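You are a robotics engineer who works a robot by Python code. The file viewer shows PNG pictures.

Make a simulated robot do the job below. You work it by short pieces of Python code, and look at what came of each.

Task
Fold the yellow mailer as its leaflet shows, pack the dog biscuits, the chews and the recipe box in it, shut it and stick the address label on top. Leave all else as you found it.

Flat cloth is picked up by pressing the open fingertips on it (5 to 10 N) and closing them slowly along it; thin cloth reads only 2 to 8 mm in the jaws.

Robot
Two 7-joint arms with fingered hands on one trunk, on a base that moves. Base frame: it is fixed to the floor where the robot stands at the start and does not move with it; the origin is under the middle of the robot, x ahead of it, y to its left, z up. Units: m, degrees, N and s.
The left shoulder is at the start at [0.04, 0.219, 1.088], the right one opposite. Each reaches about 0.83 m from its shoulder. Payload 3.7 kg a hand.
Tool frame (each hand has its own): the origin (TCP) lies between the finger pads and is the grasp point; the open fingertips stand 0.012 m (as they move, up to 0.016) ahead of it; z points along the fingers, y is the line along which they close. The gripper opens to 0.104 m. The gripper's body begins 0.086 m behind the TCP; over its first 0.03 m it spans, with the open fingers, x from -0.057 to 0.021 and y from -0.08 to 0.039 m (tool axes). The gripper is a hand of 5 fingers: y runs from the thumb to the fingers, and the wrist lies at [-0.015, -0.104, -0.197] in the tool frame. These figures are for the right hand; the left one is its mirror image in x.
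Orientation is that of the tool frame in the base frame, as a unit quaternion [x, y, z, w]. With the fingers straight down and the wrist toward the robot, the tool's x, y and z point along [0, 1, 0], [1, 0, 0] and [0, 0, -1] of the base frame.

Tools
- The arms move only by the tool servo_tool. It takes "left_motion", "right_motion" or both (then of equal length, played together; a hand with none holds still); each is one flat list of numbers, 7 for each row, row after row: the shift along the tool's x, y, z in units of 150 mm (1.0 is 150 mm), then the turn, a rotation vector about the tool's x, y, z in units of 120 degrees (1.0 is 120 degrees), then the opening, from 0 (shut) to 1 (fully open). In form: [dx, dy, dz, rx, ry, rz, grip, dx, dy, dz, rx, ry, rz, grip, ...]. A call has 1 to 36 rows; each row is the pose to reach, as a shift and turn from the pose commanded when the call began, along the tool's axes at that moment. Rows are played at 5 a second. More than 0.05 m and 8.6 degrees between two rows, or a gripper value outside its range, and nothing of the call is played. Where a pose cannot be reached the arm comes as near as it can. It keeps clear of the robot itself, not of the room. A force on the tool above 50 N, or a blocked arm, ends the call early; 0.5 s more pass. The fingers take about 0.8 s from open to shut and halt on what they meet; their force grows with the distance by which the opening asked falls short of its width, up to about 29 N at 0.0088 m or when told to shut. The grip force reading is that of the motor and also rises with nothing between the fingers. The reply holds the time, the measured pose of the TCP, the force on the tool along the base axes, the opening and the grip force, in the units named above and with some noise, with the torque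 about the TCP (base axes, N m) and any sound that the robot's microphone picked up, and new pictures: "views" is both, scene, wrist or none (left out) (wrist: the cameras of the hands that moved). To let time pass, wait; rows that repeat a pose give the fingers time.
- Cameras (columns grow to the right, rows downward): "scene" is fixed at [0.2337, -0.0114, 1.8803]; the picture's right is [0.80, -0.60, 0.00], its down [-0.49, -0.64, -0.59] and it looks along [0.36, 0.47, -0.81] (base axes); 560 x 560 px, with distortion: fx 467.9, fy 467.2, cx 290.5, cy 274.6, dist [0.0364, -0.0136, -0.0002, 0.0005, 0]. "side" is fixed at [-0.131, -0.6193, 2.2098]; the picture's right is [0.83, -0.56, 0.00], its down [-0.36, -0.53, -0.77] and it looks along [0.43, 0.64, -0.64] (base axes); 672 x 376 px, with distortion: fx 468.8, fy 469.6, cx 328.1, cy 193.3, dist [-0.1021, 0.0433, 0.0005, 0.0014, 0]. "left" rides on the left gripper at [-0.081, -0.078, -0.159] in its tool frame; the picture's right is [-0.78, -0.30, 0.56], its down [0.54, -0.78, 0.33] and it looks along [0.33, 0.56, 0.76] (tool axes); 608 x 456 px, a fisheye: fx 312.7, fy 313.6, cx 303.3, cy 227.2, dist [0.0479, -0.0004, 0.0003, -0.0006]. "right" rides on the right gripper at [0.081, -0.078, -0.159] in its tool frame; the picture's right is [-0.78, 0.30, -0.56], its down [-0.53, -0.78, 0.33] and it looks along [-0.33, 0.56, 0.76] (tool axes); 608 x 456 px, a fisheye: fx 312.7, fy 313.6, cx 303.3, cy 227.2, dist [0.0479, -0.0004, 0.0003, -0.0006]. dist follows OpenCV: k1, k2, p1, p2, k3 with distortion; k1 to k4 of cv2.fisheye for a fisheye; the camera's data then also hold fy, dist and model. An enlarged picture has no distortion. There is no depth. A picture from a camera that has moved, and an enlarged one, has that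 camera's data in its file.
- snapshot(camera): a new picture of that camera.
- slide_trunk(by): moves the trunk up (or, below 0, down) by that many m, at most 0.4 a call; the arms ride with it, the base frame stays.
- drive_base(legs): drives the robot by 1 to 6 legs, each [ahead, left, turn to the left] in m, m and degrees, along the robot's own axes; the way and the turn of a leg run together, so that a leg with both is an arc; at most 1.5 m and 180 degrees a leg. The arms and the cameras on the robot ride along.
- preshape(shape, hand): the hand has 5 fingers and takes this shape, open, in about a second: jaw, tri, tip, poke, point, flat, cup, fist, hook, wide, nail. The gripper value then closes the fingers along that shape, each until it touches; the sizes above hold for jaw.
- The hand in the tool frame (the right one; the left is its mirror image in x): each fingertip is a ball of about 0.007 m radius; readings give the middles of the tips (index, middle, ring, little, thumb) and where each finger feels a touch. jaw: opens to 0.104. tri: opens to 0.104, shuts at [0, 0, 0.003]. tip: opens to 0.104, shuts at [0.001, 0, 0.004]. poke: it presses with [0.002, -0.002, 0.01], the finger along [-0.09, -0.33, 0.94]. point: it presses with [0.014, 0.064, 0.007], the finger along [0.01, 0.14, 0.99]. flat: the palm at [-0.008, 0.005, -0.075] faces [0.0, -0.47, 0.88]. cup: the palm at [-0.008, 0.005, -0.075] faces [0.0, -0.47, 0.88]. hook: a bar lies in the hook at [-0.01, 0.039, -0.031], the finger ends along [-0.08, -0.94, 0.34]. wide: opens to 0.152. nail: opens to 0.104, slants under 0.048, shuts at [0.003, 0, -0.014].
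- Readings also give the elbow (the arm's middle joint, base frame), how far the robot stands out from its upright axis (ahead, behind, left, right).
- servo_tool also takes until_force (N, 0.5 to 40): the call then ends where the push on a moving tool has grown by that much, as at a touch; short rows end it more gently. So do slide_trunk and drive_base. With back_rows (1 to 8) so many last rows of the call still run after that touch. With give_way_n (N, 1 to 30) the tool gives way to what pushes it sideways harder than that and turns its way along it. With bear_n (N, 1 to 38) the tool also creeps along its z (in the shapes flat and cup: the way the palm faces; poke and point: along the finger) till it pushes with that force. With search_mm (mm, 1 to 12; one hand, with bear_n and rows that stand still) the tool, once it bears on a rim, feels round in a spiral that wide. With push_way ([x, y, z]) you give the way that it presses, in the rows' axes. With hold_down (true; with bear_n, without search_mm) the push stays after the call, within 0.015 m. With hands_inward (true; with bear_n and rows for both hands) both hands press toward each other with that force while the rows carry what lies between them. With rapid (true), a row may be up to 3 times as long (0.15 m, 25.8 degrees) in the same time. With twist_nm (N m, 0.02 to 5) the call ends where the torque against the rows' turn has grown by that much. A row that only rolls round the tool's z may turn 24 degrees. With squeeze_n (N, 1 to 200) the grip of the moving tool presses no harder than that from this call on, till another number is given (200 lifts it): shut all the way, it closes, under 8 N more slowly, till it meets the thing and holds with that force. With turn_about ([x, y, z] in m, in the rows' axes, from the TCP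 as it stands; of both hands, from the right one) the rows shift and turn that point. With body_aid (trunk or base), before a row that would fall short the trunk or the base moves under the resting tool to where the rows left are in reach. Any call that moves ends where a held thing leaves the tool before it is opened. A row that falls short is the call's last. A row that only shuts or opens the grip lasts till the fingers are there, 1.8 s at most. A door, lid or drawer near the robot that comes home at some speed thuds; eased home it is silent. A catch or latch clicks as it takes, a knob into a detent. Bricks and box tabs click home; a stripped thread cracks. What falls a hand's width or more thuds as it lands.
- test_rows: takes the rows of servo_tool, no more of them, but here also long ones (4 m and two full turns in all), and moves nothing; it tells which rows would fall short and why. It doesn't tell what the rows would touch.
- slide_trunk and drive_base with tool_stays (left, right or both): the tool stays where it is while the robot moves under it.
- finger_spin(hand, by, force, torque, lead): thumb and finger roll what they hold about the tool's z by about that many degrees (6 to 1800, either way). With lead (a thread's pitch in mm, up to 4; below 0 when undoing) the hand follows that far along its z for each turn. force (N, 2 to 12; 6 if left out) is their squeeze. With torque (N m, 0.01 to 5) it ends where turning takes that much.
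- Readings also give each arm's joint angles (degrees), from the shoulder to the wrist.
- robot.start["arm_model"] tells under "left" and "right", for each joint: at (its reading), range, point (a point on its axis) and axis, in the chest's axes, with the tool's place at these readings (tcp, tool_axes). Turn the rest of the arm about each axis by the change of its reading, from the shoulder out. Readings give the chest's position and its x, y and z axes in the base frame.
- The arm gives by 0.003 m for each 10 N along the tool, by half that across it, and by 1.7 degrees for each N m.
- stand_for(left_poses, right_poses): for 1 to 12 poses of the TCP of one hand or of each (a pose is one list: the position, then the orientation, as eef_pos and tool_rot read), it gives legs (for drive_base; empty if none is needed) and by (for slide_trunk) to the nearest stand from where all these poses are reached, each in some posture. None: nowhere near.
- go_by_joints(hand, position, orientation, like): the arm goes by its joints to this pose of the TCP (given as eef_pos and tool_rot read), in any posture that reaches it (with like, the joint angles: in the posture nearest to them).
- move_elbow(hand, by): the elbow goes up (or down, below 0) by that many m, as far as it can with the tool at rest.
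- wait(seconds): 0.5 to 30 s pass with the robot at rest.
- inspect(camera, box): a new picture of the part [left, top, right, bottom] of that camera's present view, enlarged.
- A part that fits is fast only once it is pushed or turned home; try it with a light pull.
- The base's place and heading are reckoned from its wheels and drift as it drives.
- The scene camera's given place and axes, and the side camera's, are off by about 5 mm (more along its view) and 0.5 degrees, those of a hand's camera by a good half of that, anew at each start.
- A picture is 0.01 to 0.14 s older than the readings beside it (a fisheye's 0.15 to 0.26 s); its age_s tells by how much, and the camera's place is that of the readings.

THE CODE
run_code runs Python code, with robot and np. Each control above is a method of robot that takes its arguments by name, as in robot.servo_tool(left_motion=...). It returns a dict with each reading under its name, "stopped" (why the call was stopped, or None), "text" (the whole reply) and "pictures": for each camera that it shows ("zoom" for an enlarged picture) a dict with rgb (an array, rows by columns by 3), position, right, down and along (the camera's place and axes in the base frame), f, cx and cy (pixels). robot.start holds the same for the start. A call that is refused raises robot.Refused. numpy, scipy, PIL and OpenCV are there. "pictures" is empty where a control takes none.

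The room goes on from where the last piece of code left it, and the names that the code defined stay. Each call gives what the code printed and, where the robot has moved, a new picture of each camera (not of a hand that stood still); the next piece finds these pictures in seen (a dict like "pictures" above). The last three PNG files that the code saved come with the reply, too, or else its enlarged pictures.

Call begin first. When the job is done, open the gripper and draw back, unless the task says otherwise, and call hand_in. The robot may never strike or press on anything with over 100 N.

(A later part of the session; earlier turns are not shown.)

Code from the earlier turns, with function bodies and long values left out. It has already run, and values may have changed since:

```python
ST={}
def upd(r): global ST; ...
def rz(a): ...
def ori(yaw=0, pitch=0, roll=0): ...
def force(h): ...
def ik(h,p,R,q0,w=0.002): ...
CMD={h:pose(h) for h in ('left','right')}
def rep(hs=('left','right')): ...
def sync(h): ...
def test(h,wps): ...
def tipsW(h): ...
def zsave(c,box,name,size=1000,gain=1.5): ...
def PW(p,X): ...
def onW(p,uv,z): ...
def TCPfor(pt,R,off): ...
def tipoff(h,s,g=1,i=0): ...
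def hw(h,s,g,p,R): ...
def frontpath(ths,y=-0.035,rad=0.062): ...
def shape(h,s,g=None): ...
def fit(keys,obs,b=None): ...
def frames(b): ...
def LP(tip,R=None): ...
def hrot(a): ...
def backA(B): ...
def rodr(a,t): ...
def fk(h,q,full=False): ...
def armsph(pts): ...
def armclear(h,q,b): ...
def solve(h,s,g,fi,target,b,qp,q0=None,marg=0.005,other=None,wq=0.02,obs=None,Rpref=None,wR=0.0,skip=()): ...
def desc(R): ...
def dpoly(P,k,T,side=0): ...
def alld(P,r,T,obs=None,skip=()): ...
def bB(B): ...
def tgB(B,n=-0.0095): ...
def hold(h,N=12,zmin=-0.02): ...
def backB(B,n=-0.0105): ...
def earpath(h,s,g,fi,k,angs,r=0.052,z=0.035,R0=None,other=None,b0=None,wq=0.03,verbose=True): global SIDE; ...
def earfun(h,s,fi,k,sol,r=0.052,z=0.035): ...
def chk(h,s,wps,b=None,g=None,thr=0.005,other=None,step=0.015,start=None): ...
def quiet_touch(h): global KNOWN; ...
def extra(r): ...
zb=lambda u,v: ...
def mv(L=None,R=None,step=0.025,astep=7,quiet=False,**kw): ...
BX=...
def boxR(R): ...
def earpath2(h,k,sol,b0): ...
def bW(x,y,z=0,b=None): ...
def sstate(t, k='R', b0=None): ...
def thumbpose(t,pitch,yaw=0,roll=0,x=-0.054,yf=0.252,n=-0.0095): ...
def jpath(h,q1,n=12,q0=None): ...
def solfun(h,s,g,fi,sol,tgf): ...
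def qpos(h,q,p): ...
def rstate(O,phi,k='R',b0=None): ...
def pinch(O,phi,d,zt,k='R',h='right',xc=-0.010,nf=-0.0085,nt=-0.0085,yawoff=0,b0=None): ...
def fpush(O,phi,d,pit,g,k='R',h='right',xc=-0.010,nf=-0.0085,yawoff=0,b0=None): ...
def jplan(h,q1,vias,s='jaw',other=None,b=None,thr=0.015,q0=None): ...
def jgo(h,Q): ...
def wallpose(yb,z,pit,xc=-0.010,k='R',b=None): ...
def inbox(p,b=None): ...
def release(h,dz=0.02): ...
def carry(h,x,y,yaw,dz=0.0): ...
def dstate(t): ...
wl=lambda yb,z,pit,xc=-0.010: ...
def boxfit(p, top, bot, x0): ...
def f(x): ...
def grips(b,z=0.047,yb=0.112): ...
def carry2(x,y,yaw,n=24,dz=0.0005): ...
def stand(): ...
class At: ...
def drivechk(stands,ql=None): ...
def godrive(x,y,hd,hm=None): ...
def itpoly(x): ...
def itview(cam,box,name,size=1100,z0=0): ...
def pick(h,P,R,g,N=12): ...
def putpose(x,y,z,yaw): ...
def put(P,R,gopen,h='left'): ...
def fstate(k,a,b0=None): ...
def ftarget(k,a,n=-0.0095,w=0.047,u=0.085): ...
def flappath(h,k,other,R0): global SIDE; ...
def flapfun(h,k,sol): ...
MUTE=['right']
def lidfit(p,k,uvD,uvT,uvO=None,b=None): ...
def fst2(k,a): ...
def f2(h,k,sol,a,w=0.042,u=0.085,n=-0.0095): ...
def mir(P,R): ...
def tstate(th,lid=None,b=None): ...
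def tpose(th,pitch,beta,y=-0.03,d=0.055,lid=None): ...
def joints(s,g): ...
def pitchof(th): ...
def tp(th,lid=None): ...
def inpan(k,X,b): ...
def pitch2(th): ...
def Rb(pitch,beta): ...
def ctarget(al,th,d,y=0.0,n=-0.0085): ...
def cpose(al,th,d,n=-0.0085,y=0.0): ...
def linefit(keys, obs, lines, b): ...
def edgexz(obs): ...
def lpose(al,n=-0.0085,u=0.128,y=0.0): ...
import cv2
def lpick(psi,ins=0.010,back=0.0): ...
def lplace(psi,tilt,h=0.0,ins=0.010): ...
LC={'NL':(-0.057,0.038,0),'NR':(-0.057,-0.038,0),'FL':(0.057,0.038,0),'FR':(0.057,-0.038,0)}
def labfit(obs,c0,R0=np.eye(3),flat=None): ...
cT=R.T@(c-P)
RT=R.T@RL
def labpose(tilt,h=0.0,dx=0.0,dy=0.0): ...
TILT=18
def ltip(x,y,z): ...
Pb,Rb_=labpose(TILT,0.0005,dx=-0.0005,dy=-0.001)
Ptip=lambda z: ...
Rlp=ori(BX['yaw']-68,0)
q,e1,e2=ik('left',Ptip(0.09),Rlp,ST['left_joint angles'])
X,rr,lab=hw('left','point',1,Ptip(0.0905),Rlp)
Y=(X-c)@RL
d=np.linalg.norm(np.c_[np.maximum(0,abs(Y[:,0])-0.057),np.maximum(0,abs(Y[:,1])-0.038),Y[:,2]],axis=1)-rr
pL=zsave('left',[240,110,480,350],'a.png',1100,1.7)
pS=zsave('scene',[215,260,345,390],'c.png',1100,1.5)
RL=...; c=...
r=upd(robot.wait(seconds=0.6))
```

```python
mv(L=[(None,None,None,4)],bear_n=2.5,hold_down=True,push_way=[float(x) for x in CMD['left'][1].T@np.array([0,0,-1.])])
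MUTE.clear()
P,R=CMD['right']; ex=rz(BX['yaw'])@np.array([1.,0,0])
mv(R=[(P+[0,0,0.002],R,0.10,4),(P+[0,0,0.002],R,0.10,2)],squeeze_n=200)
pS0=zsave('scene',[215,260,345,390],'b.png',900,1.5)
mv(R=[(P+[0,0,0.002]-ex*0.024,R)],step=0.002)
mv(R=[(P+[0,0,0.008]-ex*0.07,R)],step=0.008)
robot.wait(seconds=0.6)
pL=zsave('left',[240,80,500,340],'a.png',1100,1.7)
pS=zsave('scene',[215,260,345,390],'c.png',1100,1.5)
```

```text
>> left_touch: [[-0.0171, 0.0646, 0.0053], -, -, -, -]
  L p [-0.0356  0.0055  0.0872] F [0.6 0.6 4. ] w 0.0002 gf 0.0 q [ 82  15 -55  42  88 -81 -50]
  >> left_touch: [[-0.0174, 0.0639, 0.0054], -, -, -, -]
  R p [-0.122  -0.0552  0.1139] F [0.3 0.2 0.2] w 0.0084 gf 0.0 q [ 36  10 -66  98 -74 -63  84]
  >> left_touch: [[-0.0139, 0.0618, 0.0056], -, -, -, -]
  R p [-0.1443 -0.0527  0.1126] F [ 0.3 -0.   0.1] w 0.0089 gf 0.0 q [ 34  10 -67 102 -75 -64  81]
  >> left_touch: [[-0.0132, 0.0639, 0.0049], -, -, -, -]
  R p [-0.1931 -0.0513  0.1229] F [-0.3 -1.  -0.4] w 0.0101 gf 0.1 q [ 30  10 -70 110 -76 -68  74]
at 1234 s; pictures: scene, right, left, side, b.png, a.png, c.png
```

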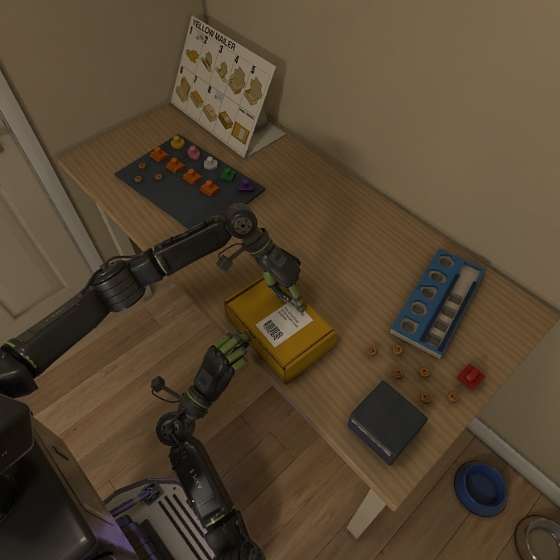

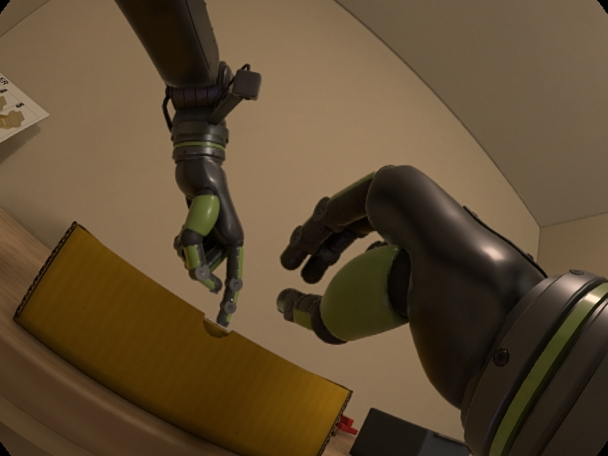

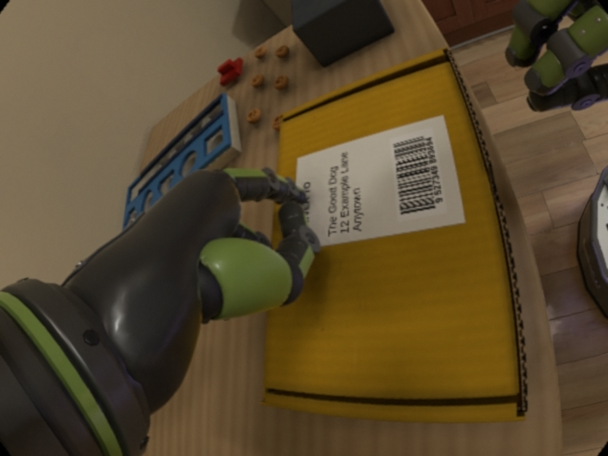

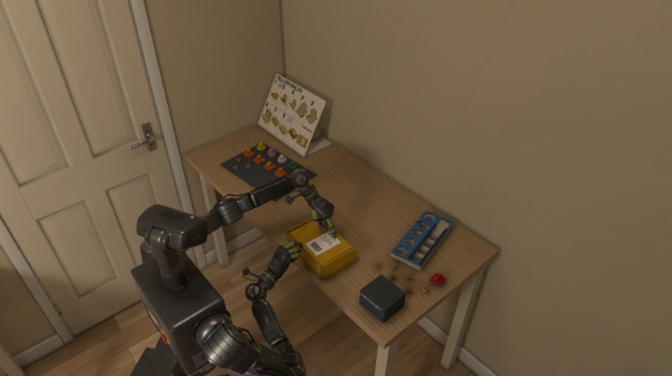

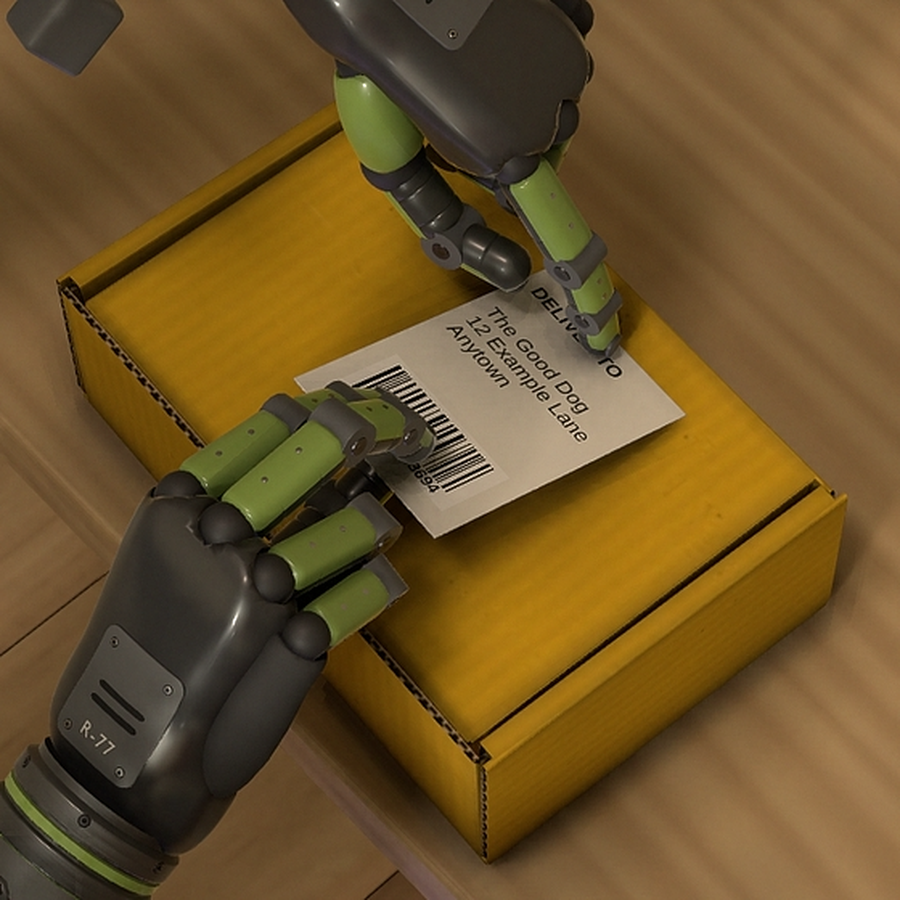

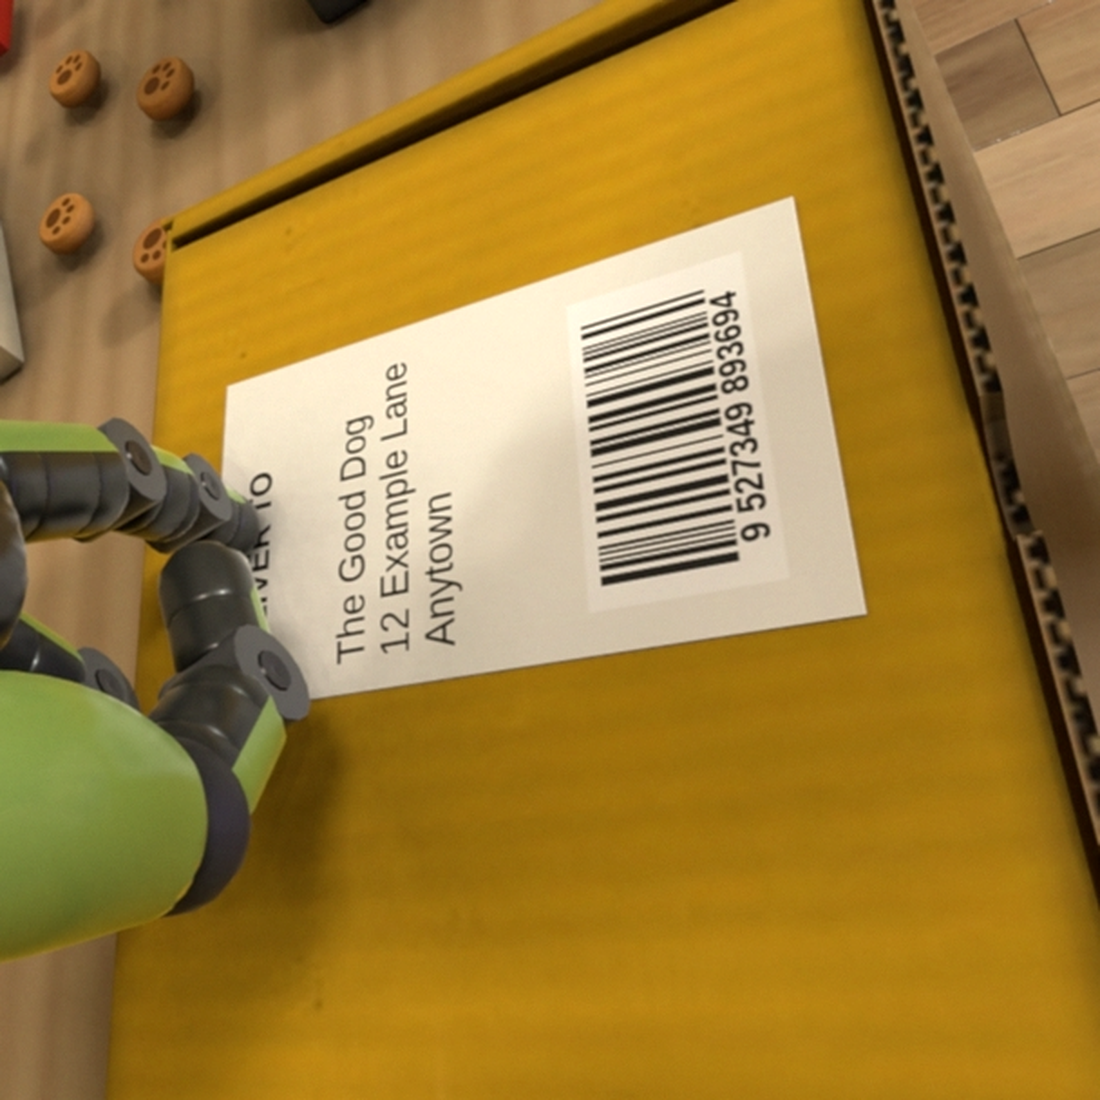

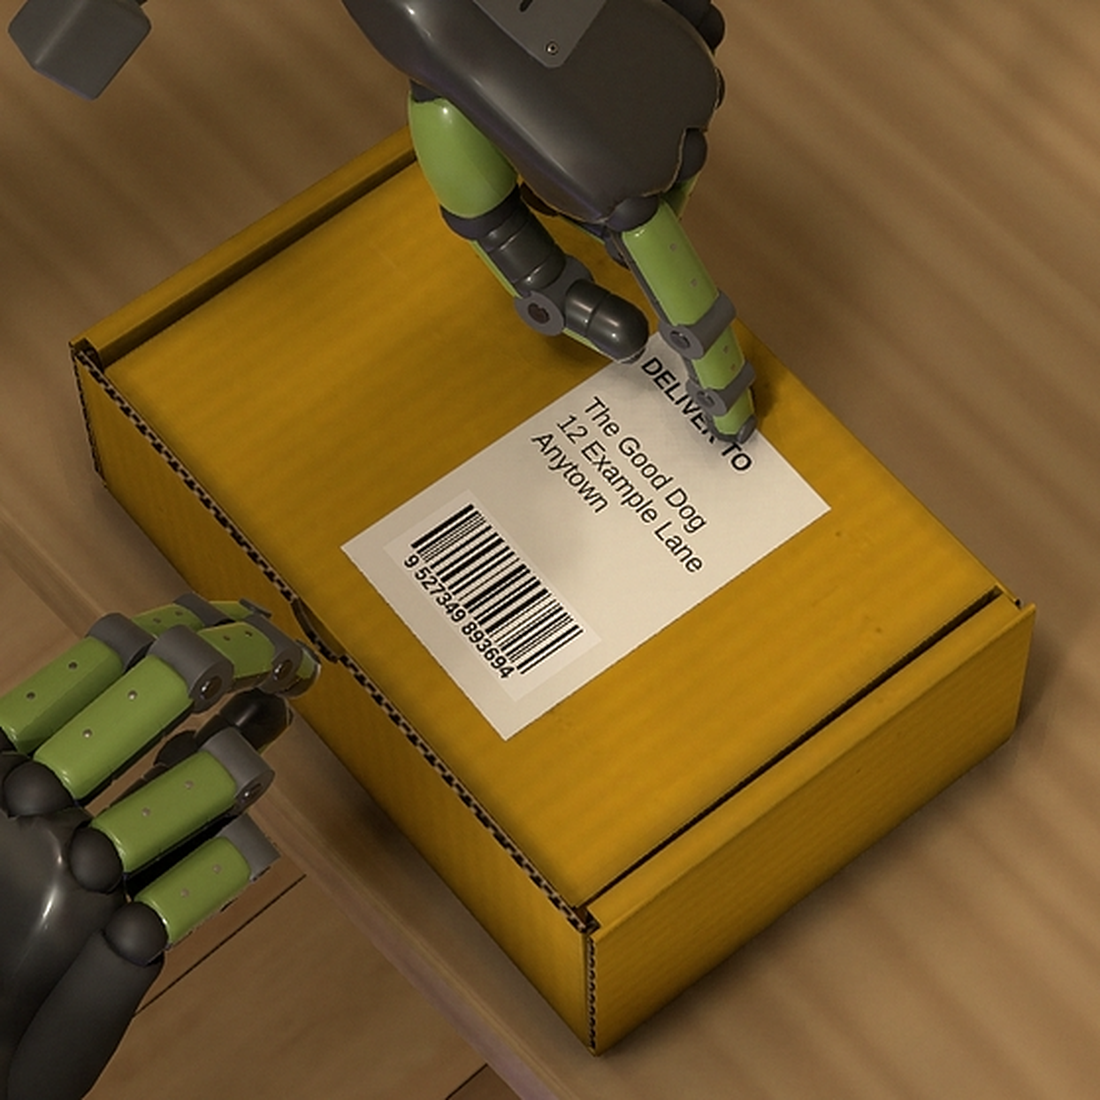

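```python
mv(R=[(CMD['right'][0]+[-0.02,-0.10,0.03],None,0.6)],step=0.02)
MUTE[:]=['left']
release('left',0.012)
Rlp=ori(BX['yaw']-60,5)
def Pt(x,y,dz): return TCPfor(np.r_[bW(x,y,0)[:2],0.0805-(0.077-x)*0.03+0.007+dz],Rlp,tipoff('left','point',1,0))
def press(x,y,N=9):
    mv(L=[(Pt(x,y,0.010),Rlp),(Pt(x,y,0.003),Rlp)],step=0.015,quiet=True)
    mv(L=[(Pt(x,y,-0.010),Rlp)],step=0.002,until_force=3,quiet=True)
    r=mv(L=[(None,None,None,7)],bear_n=N,push_way=[float(v) for v in Rlp.T@np.array([0,0,-1.])],quiet=True)
    print((x,y),force('left').round(1),inbox(tipsW('left'))[0],[l for l in r['text'].split('\n') if 'touch' in l or 'sound' in l])
    try: mv(L=[(Pt(x,y,0.012),Rlp)],step=0.006,quiet=True)
    except RuntimeError:
        print(ST['stopped']); sync('left')
yc=-0.023
press(0,yc)
pS=zsave('scene',[215,260,345,390],'b.png',900,1.5)
for x,y in ((0.043,yc+0.025),(0.043,yc-0.025),(0,yc-0.025),(-0.045,yc-0.025)): press(x,y)
pS=zsave('scene',[215,260,345,390],'c.png',900,1.5)
```

```text
>> left_touch: [[-0.0134, 0.0643, 0.0049], -, -, -, -]
  R p [-0.2102 -0.1506  0.1502] F [-0.4  0.2  0. ] w 0.0599 gf 0.0 q [ 28  28 -64 128 -69 -67  73]
  L p [-0.0379  0.0043  0.0948] F [ 0.   0.4 -1.2] w 0.0959 gf 0.1 q [ 83  15 -55  42  87 -81 -50]
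  >> stopped in row 6 (left hand): the force on the tool changed by as much as was asked; the commanded pose now lies on the row's line, as far along as the tool got
(0, -0.023) [0.4 3.  8.8] [-0.0007 -0.0212  0.0812] ['left_touch: [[-0.0138, 0.0626, 0.0047], -, -, -, -]']
  >> stopped in row 5 (left hand): the force on the tool changed by as much as was asked; the commanded pose now lies on the row's line, as far along as the tool got
(0.043, 0.0020000000000000018) [-1.   1.2  9.1] [0.0439 0.0035 0.0822] ['left_touch: [[-0.0147, 0.0651, 0.0043], -, -, -, -]']
  >> stopped in row 6 (left hand): the force on the tool changed by as much as was asked; the commanded pose now lies on the row's line, as far along as the tool got
(0.043, -0.048) [0.7 0.9 9.2] [ 0.0419 -0.0476  0.0808] ['left_touch: [[-0.0141, 0.0649, 0.0035], -, -, -, -]']
  >> stopped in row 6 (left hand): the force on the tool changed by as much as was asked; the commanded pose now lies on the row's line, as far along as the tool got
(0, -0.048) [-1.4  1.9  8.4] [-0.0013 -0.0461  0.0814] ['left_touch: [[-0.0134, 0.0652, 0.0041], -, -, -, -]']
  >> stopped in row 5 (left hand): the force on the tool changed by as much as was asked; the commanded pose now lies on the row's line, as far along as the tool got
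(-0.045, -0.048) [-1.1  2.1  9.7] [-0.0455 -0.0462  0.079 ] ['left_touch: [[-0.0144, 0.0654, 0.0038], -, -, -, -]']
at 1267 s; pictures: scene, right, left, side, b.png, c.png
```

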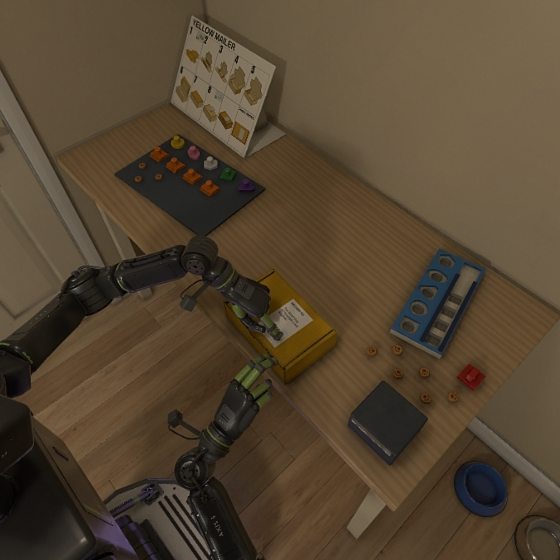

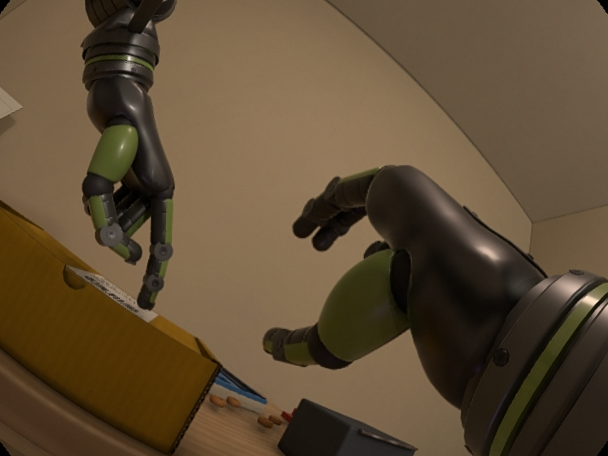

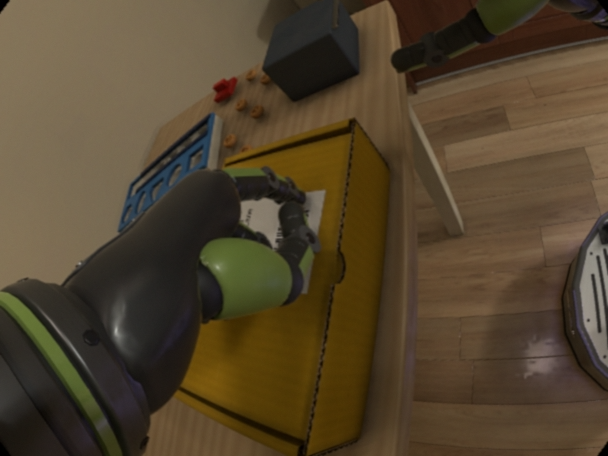

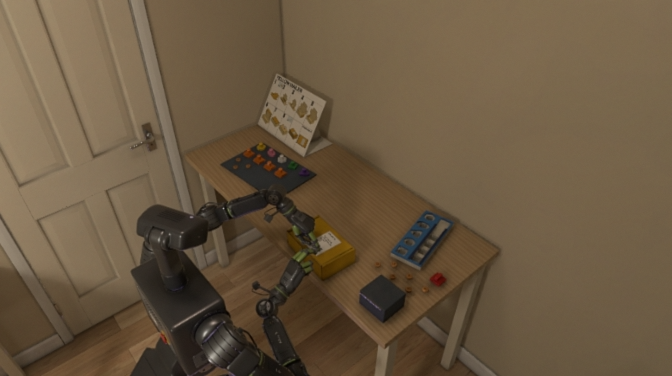

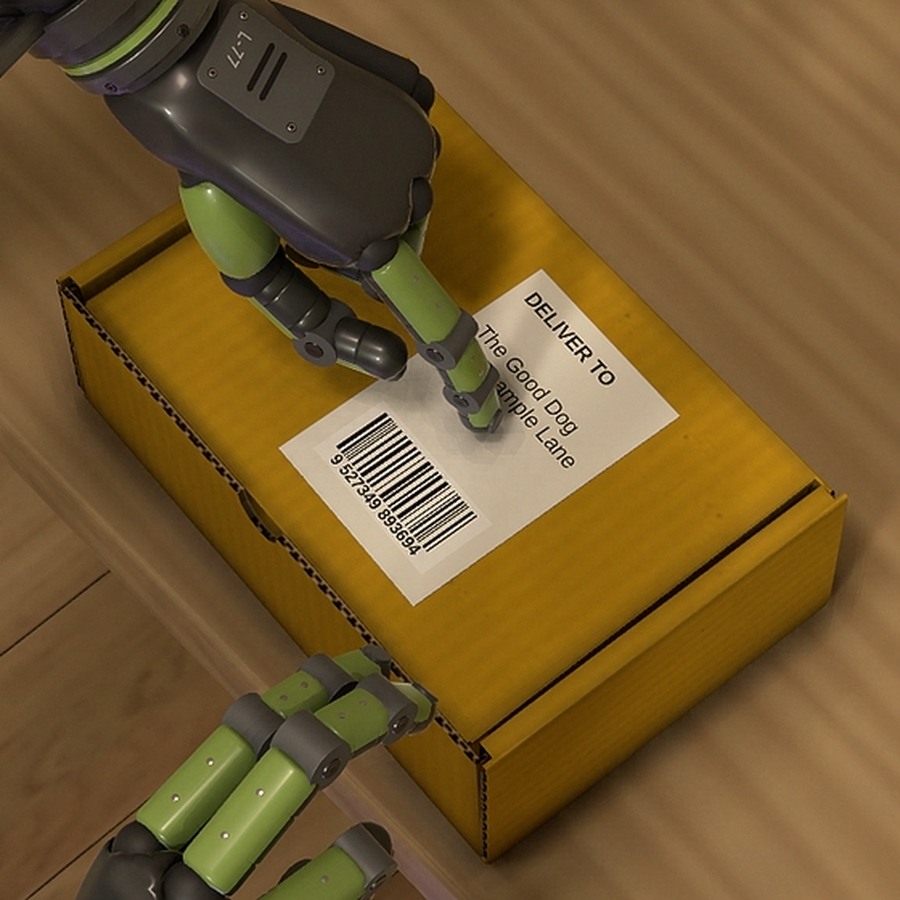

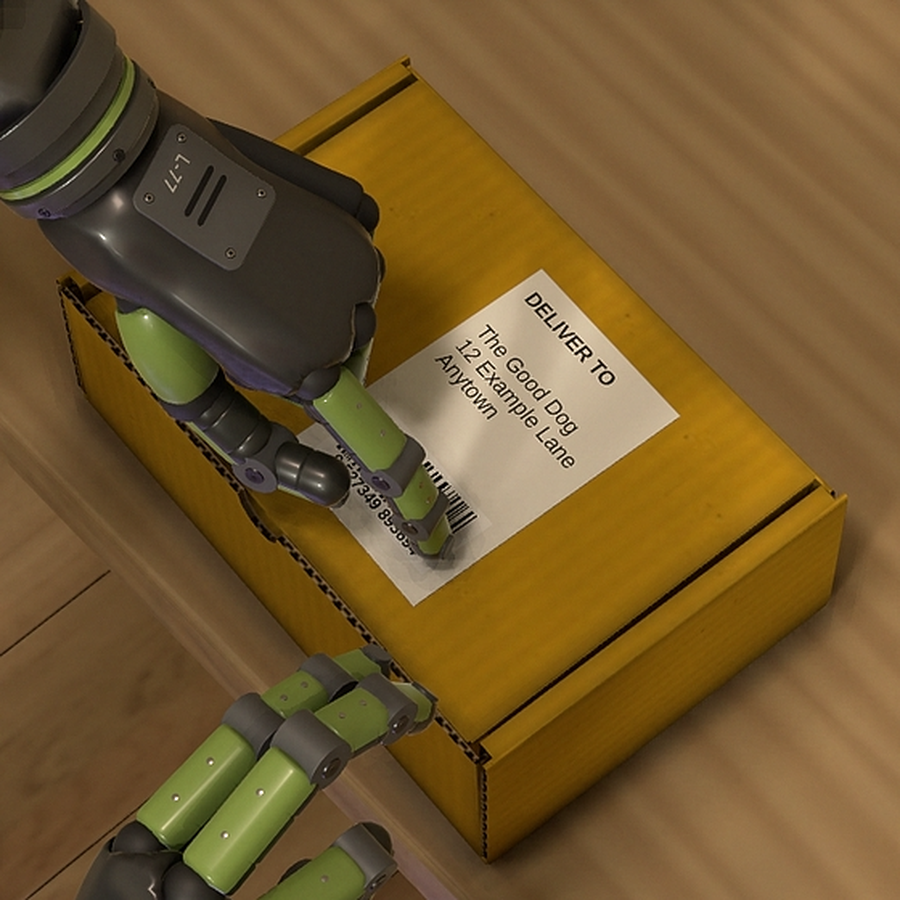

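```python
for x,y in ((-0.045,yc),(-0.045,yc+0.025),(0,yc+0.025),(0.043,yc)): press(x,y)
mv(L=[(Pt(0,yc,0.012),Rlp)],step=0.015,quiet=True)
pS1=zsave('scene',[215,260,345,390],'a.png',900,1.5)
mv(L=[(Pt(0,yc,-0.010),Rlp)],step=0.002,until_force=1.2,quiet=True)
pw=[float(v) for v in Rlp.T@np.array([0,0,-1.])]
mv(L=[(None,None,None,4)],bear_n=2,push_way=pw)
P,R=CMD['left']
mv(L=[(P+ex*0.007,R,None,8)],bear_n=2,push_way=pw)
mv(L=[(CMD['left'][0]+[0,0,0.015],R)],step=0.005)
pS2=zsave('scene',[215,260,345,390],'c.png',900,1.5)
```

```text
>> stopped in row 6 (left hand): the force on the tool changed by as much as was asked; the commanded pose now lies on the row's line, as far along as the tool got
(-0.045, -0.023) [-1.9  2.5  8.6] [-0.0459 -0.021   0.0792] ['left_touch: [[-0.0138, 0.0646, 0.0051], -, -, -, -]']
  >> stopped in row 6 (left hand): the force on the tool changed by as much as was asked; the commanded pose now lies on the row's line, as far along as the tool got
(-0.045, 0.0020000000000000018) [-1.3  1.9  7.9] [-0.0463  0.0047  0.0798] ['left_touch: [[-0.0147, 0.0647, 0.0051], -, -, -, -]']
  >> stopped in row 6 (left hand): the force on the tool changed by as much as was asked; the commanded pose now lies on the row's line, as far along as the tool got
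(0, 0.0020000000000000018) [-0.4  1.   8.2] [-0.0005  0.0027  0.0816] ['left_touch: [[-0.0141, 0.0646, 0.0039], -, -, -, -]']
  >> stopped in row 6 (left hand): the force on the tool changed by as much as was asked; the commanded pose now lies on the row's line, as far along as the tool got
(0.043, -0.023) [-2.2  2.9  9.2] [ 0.0427 -0.0204  0.0808] ['left_touch: [[-0.0144, 0.0651, 0.0043], -, -, -, -]']
  >> stopped in row 9 (left hand): the force on the tool changed by as much as was asked; the commanded pose now lies on the row's line, as far along as the tool got
  L p [-0.0938  0.0061  0.078 ] F [-0.7 -0.1  1.6] w 0.0000 gf 0.1 q [ 67  28 -46  76  80 -77 -28]
  L p [-0.0858  0.0051  0.0766] F [-1.2  0.4  0.9] w 0.0962 gf 0.0 q [ 68  27 -46  73  80 -77 -30]
  L p [-0.0856  0.0055  0.0931] F [-0.2 -0.9 -0.3] w 0.0962 gf 0.0 q [ 70  26 -46  73  80 -79 -28]
at 1298 s; pictures: scene, left, side, a.png, c.png
```

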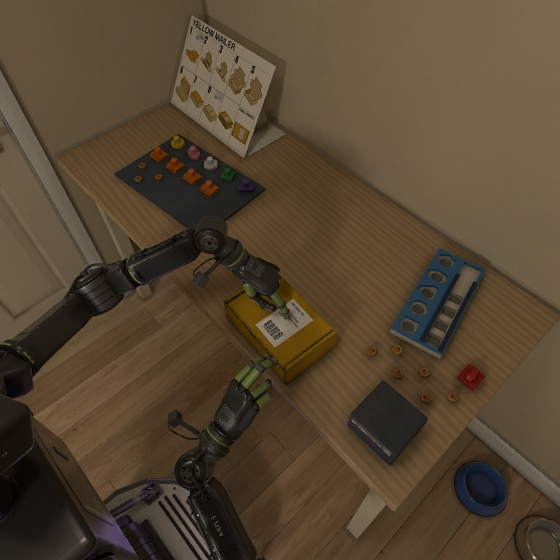

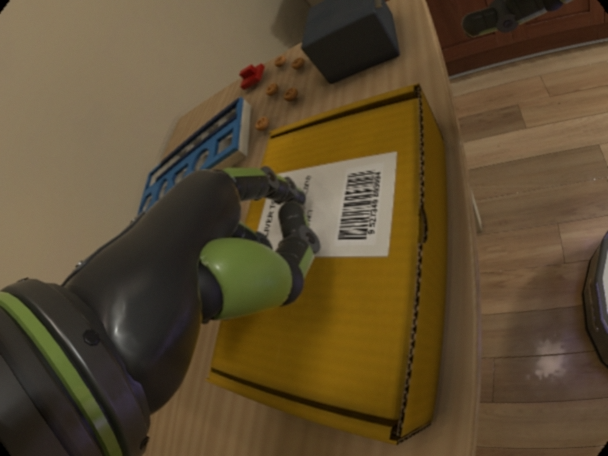

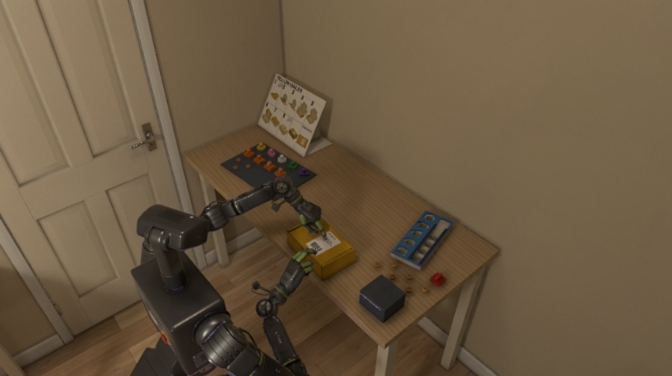

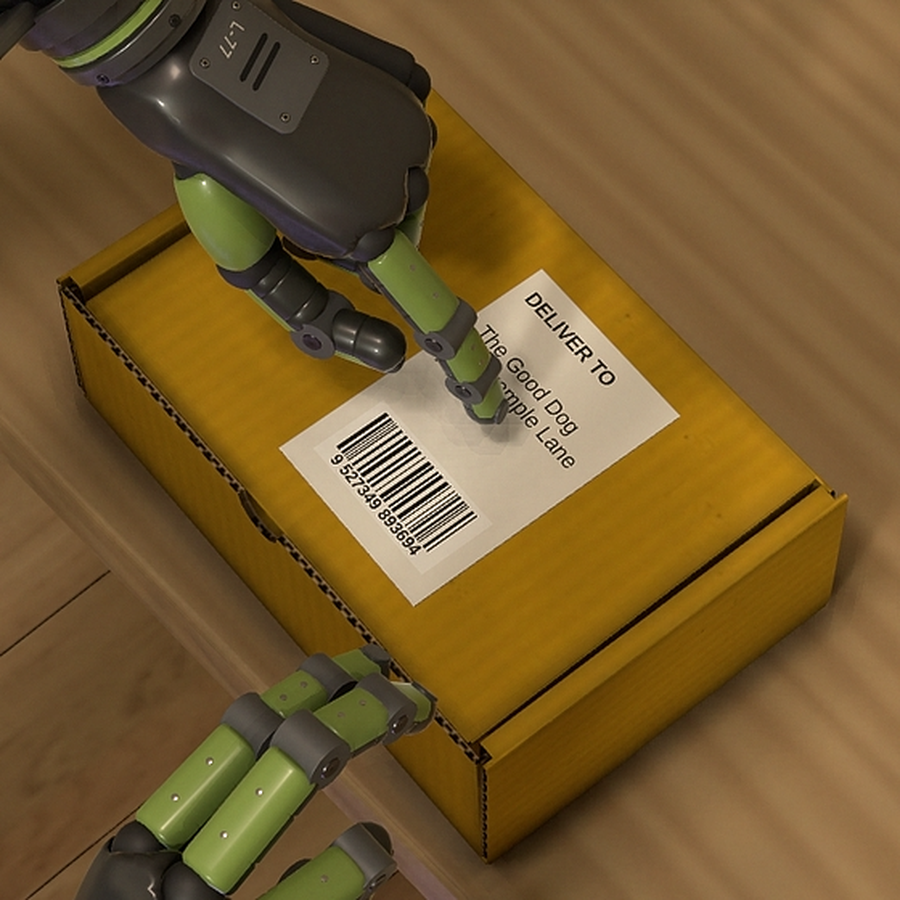

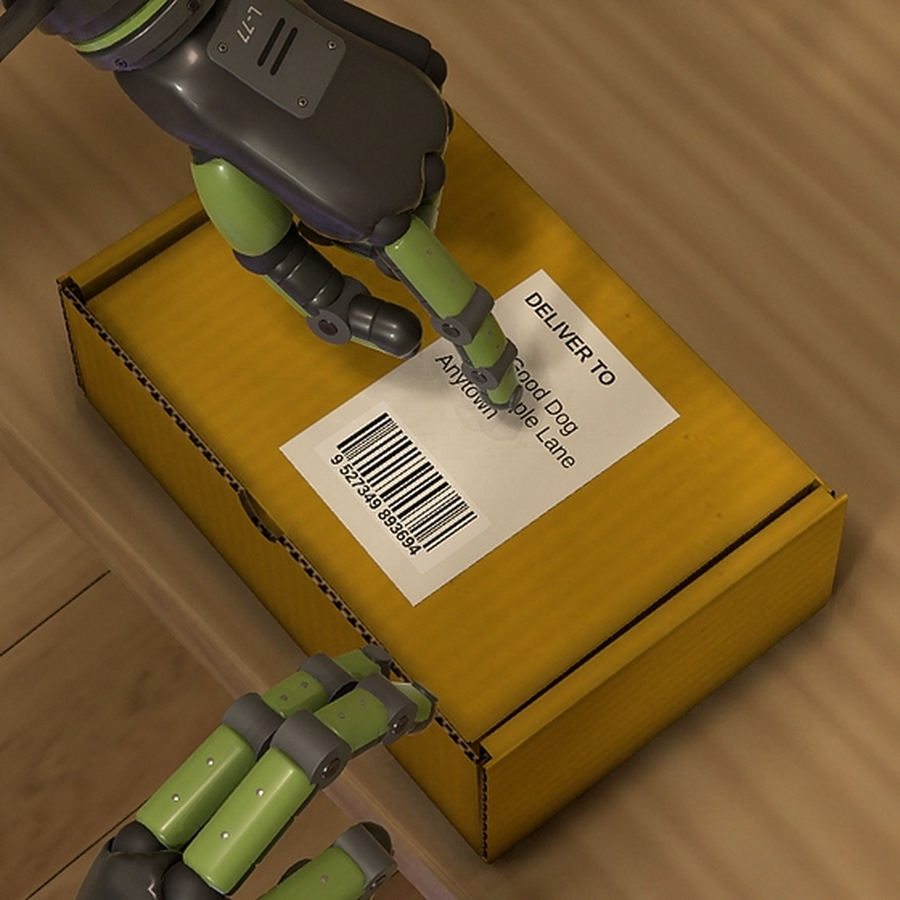

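```python
press(0,yc,15)
MUTE.clear()
P,R=CMD['left']
wl=[(P+[0,0,0.05],R),(P+[-0.10,0.15,0.11],R)]
Pr,Rr=CMD['right']
wr=[(Pr+[0,-0.02,0.01],Rr),(Pr+[-0.02,-0.12,0.02],ori(10,85))]
r1=test('left',wl); r2=test('right',wr)
chk('left','point',wl,thr=0.02); chk('right','tri',wr,thr=0.02)
assert 'every row' in r1['text'] and 'every row' in r2['text']
mv(L=wl,R=wr,step=0.015)
shape('left','jaw'); shape('right','jaw')
robot.wait(seconds=10)
pS=zsave('scene',[215,260,345,390],'c.png',1100,1.6)
pSi=zsave('side',[280,208,362,290],'b.png',1000,1.6)
pL=zsave('left',[240,60,520,340],'a.png',1000,1.7)
```

```text
>> stopped in row 6 (left hand): the force on the tool changed by as much as was asked; the commanded pose now lies on the row's line, as far along as the tool got
(0, -0.023) [-1.9  3.6 14.3] [-0.     -0.0216  0.0795] ['left_touch: [[-0.0142, 0.0667, 0.0038], -, -, -, -]']
  >> every row is in reach
  >> left fingertips at the last pose, as now bent (base frame): [[0.445, 0.58, 1.05], [0.426, 0.65, 1.105], [0.439, 0.66, 1.111], [0.449, 0.667, 1.115], [0.426, 0.601, 1.077]]
  >> every row is in reach
  >> right fingertips at the last pose, as now bent (base frame): [[0.438, 0.225, 1.057], [0.443, 0.207, 1.057], [0.388, 0.175, 1.017], [0.384, 0.162, 1.017], [0.434, 0.213, 0.981]]
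chk []
chk []
  L p [-0.1922  0.1563  0.2004] F [-0.1 -1.   0.6] w 0.0961 gf 0.1 q [ 71  51 -33  91  98 -95 -26]
  R p [-0.2294 -0.2703  0.169 ] F [-0.4  0.   0.1] w 0.0599 gf 0.1 q [ 20  59 -55 136 -79 -60 109]
at 1322 s; pictures: scene, right, left, side, c.png, b.png, a.png
```

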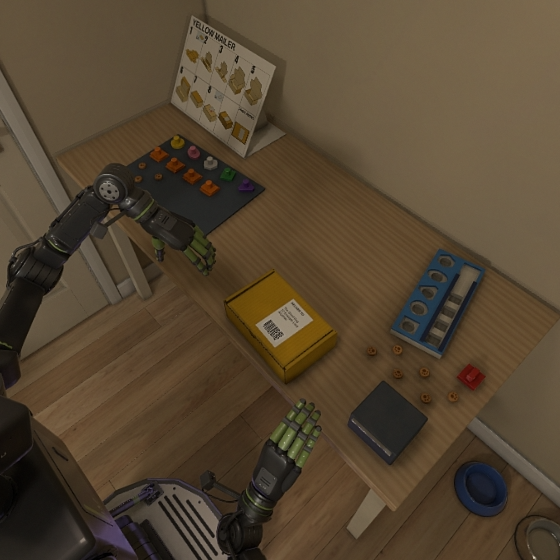

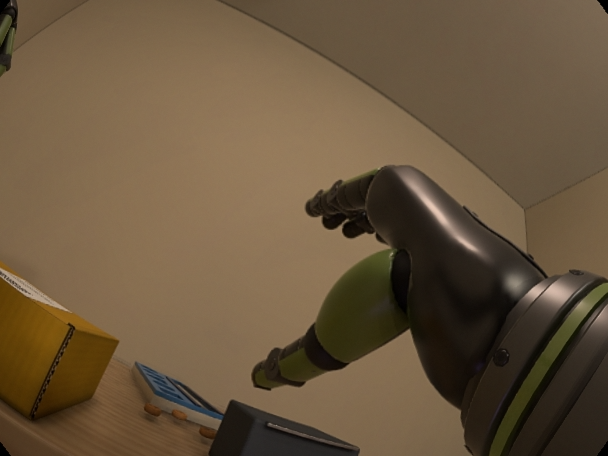

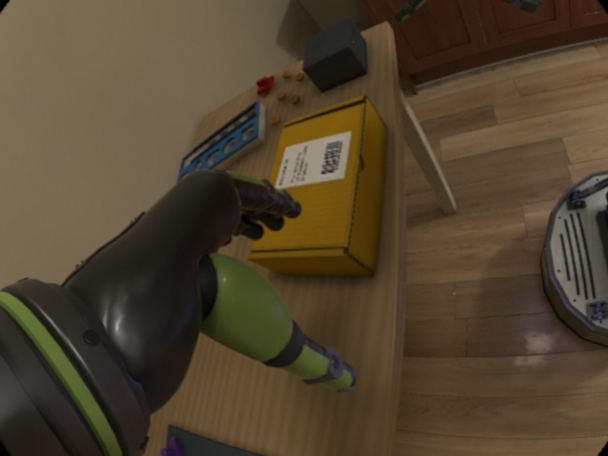

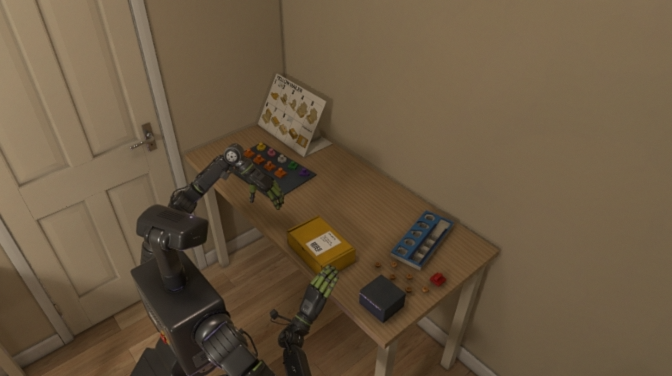

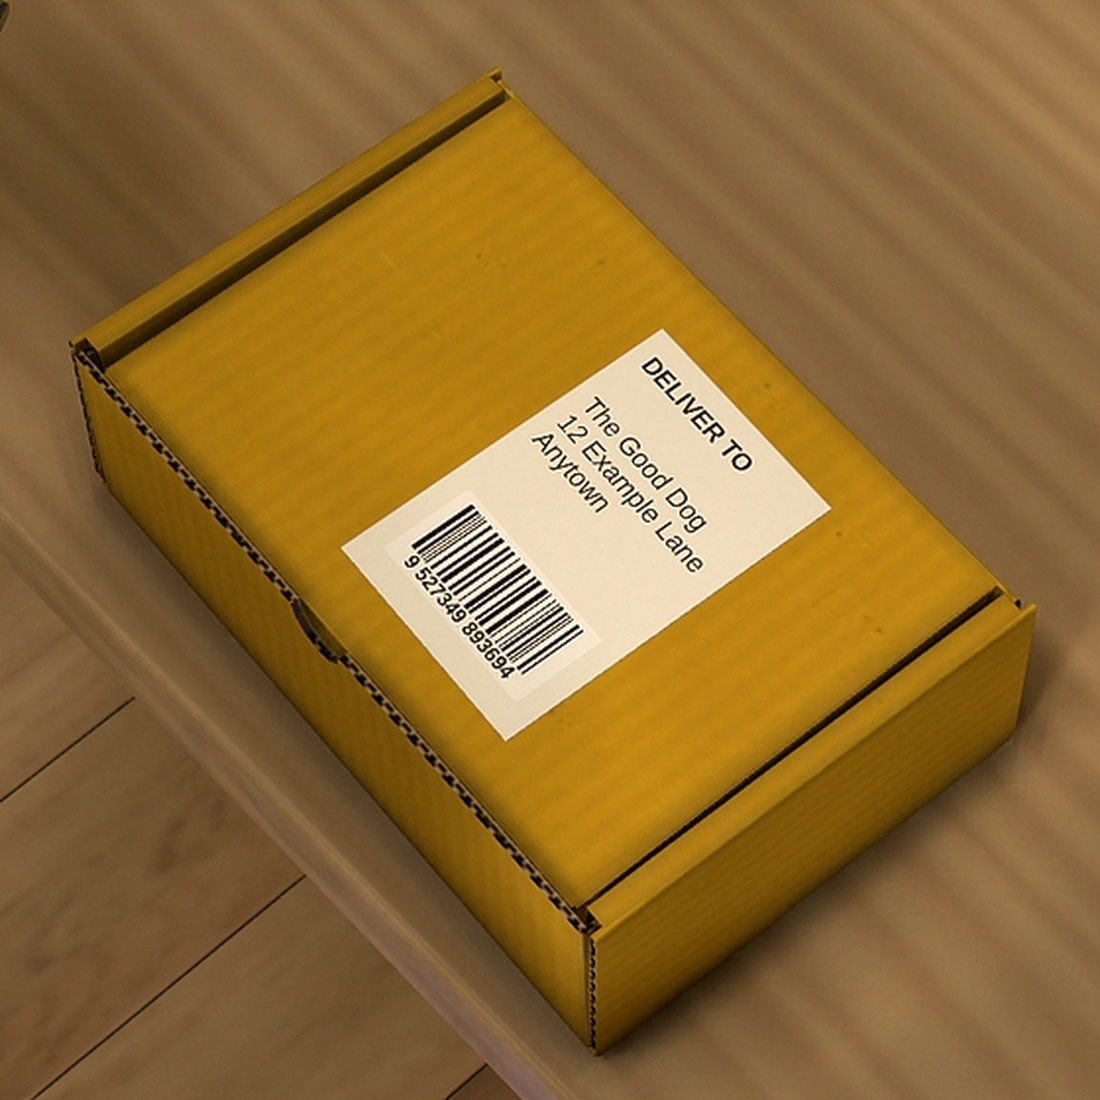

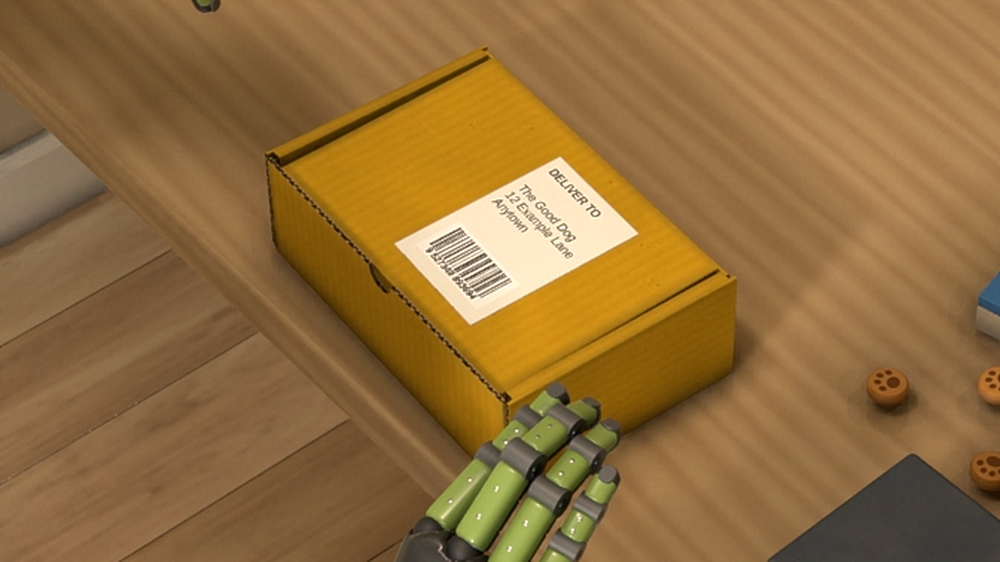

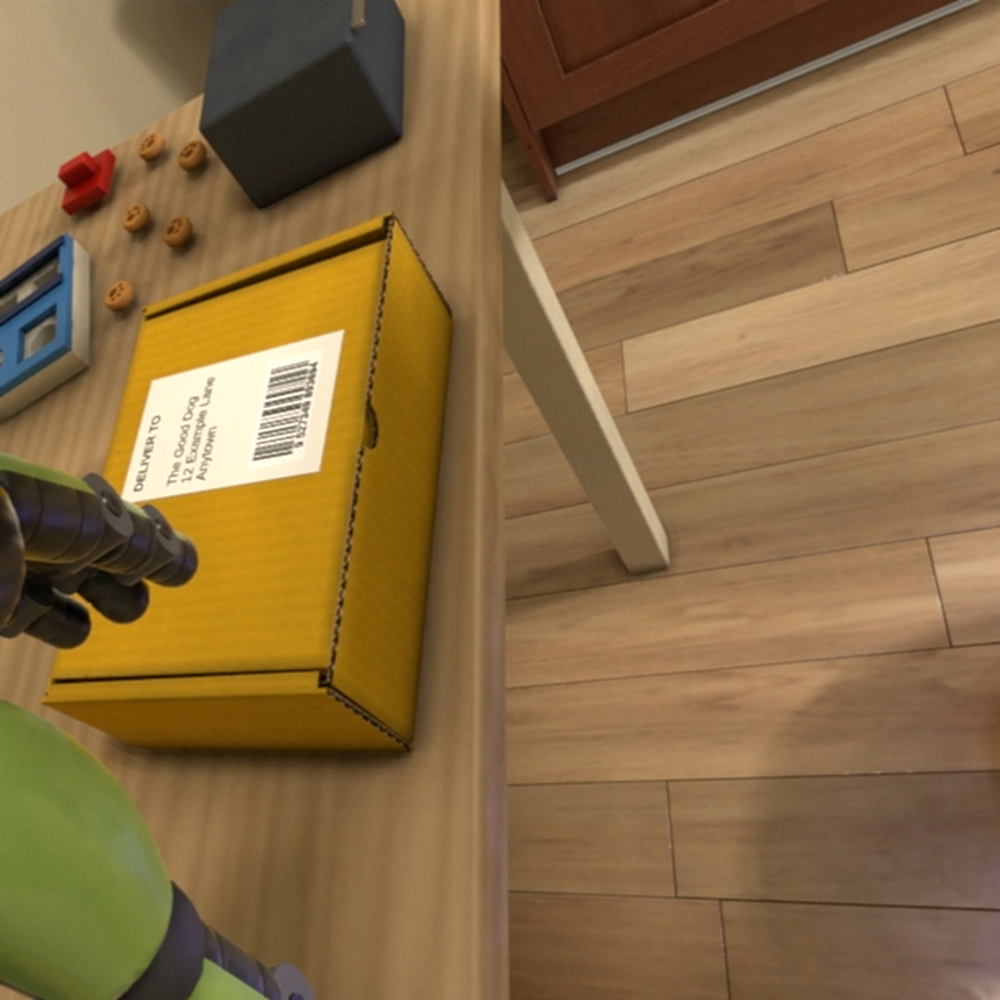

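```python
Hm=cv2.getPerspectiveTransform(np.float32([(498,69),(1034,604),(595,940),(69,343)]),np.float32([(0.078,0.119),(0.078,-0.119),(-0.078,-0.119),(-0.078,0.119)]))
Lc=np.array([inbox(onW(pS,uv,z))[0] for uv,z in (((662,329),0.0795),((831,509),0.0795),((506,741),0.076),((341,547),0.076))]); print(Lc,Lc.mean(0)-[-0.0003,-0.0028,0])
from PIL import Image
a=robot.start['pictures']['scene']['rgb']; b_=robot.snapshot(camera='scene')['pictures']['scene']['rgb']
im=np.clip(np.hstack([a,b_]).astype(float)*1.5,0,255).astype(np.uint8)
Image.fromarray(im).resize((1680,840),Image.LANCZOS).save('a.png')
rep()
```

```text
[[ 0.0568  0.0128  0.0775]
 [ 0.0545 -0.063   0.0775]
 [-0.059  -0.0598  0.074 ]
 [-0.0568  0.0162  0.074 ]] [-0.0008 -0.0206  0.0757]
  L p [-0.1912  0.1559  0.2008] F [-0.3 -1.  -0.6] w 0.1009 gf 0.1 q [ 71  51 -33  91  98 -95 -26]
  R p [-0.2292 -0.2705  0.1685] F [ 0.5 -0.1 -0.3] w 0.0960 gf 0.0 q [ 20  59 -55 136 -79 -60 109]
at 1324 s; pictures: a.png
```

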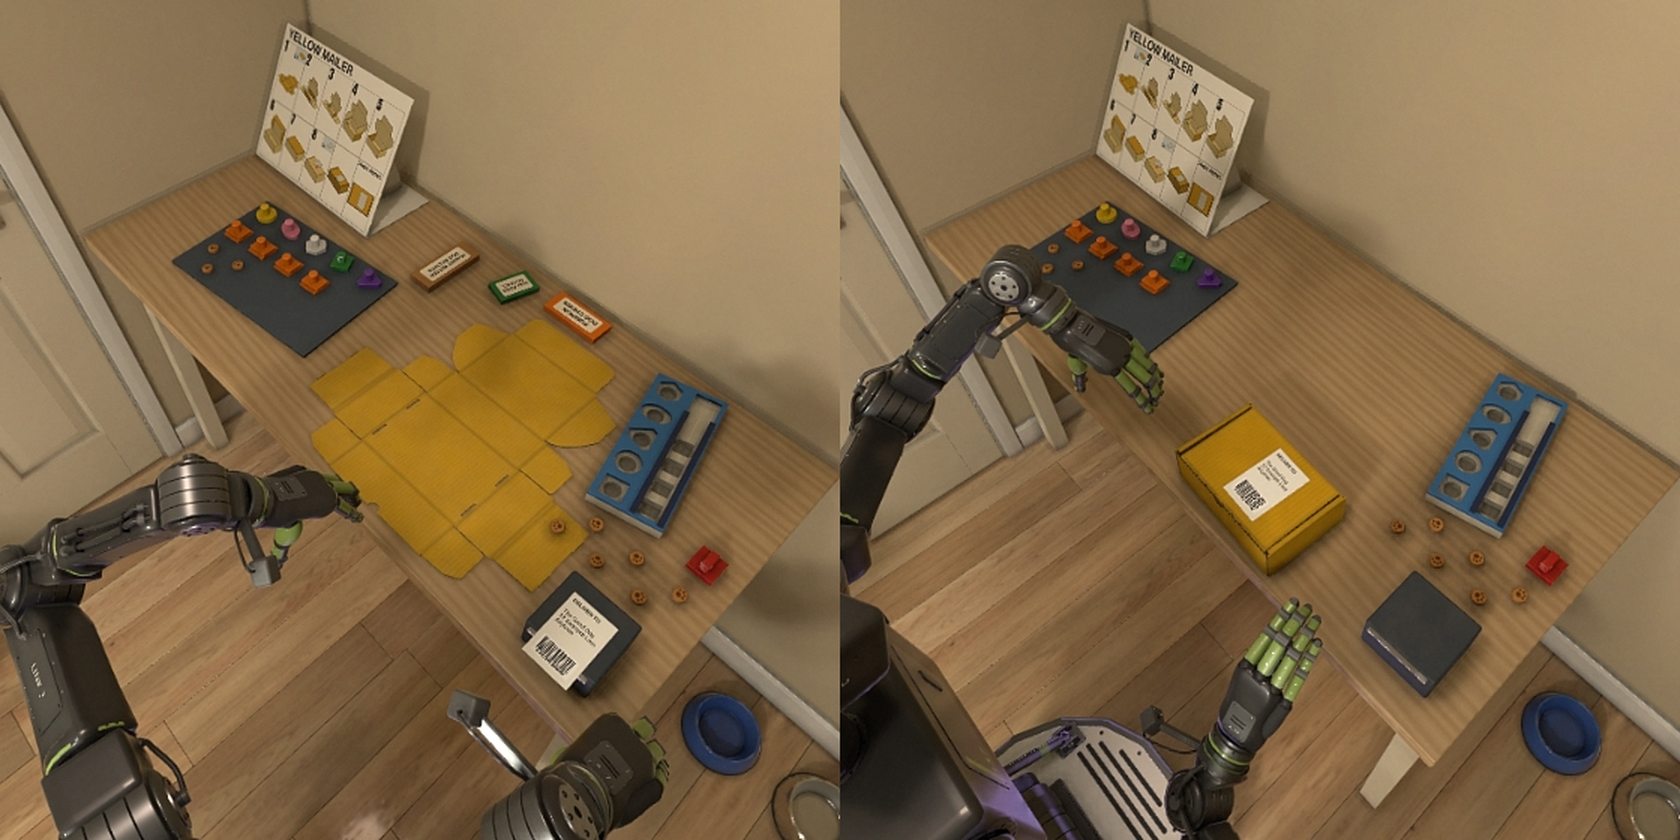

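Request:
hand_in()

```text
Handed in.
```

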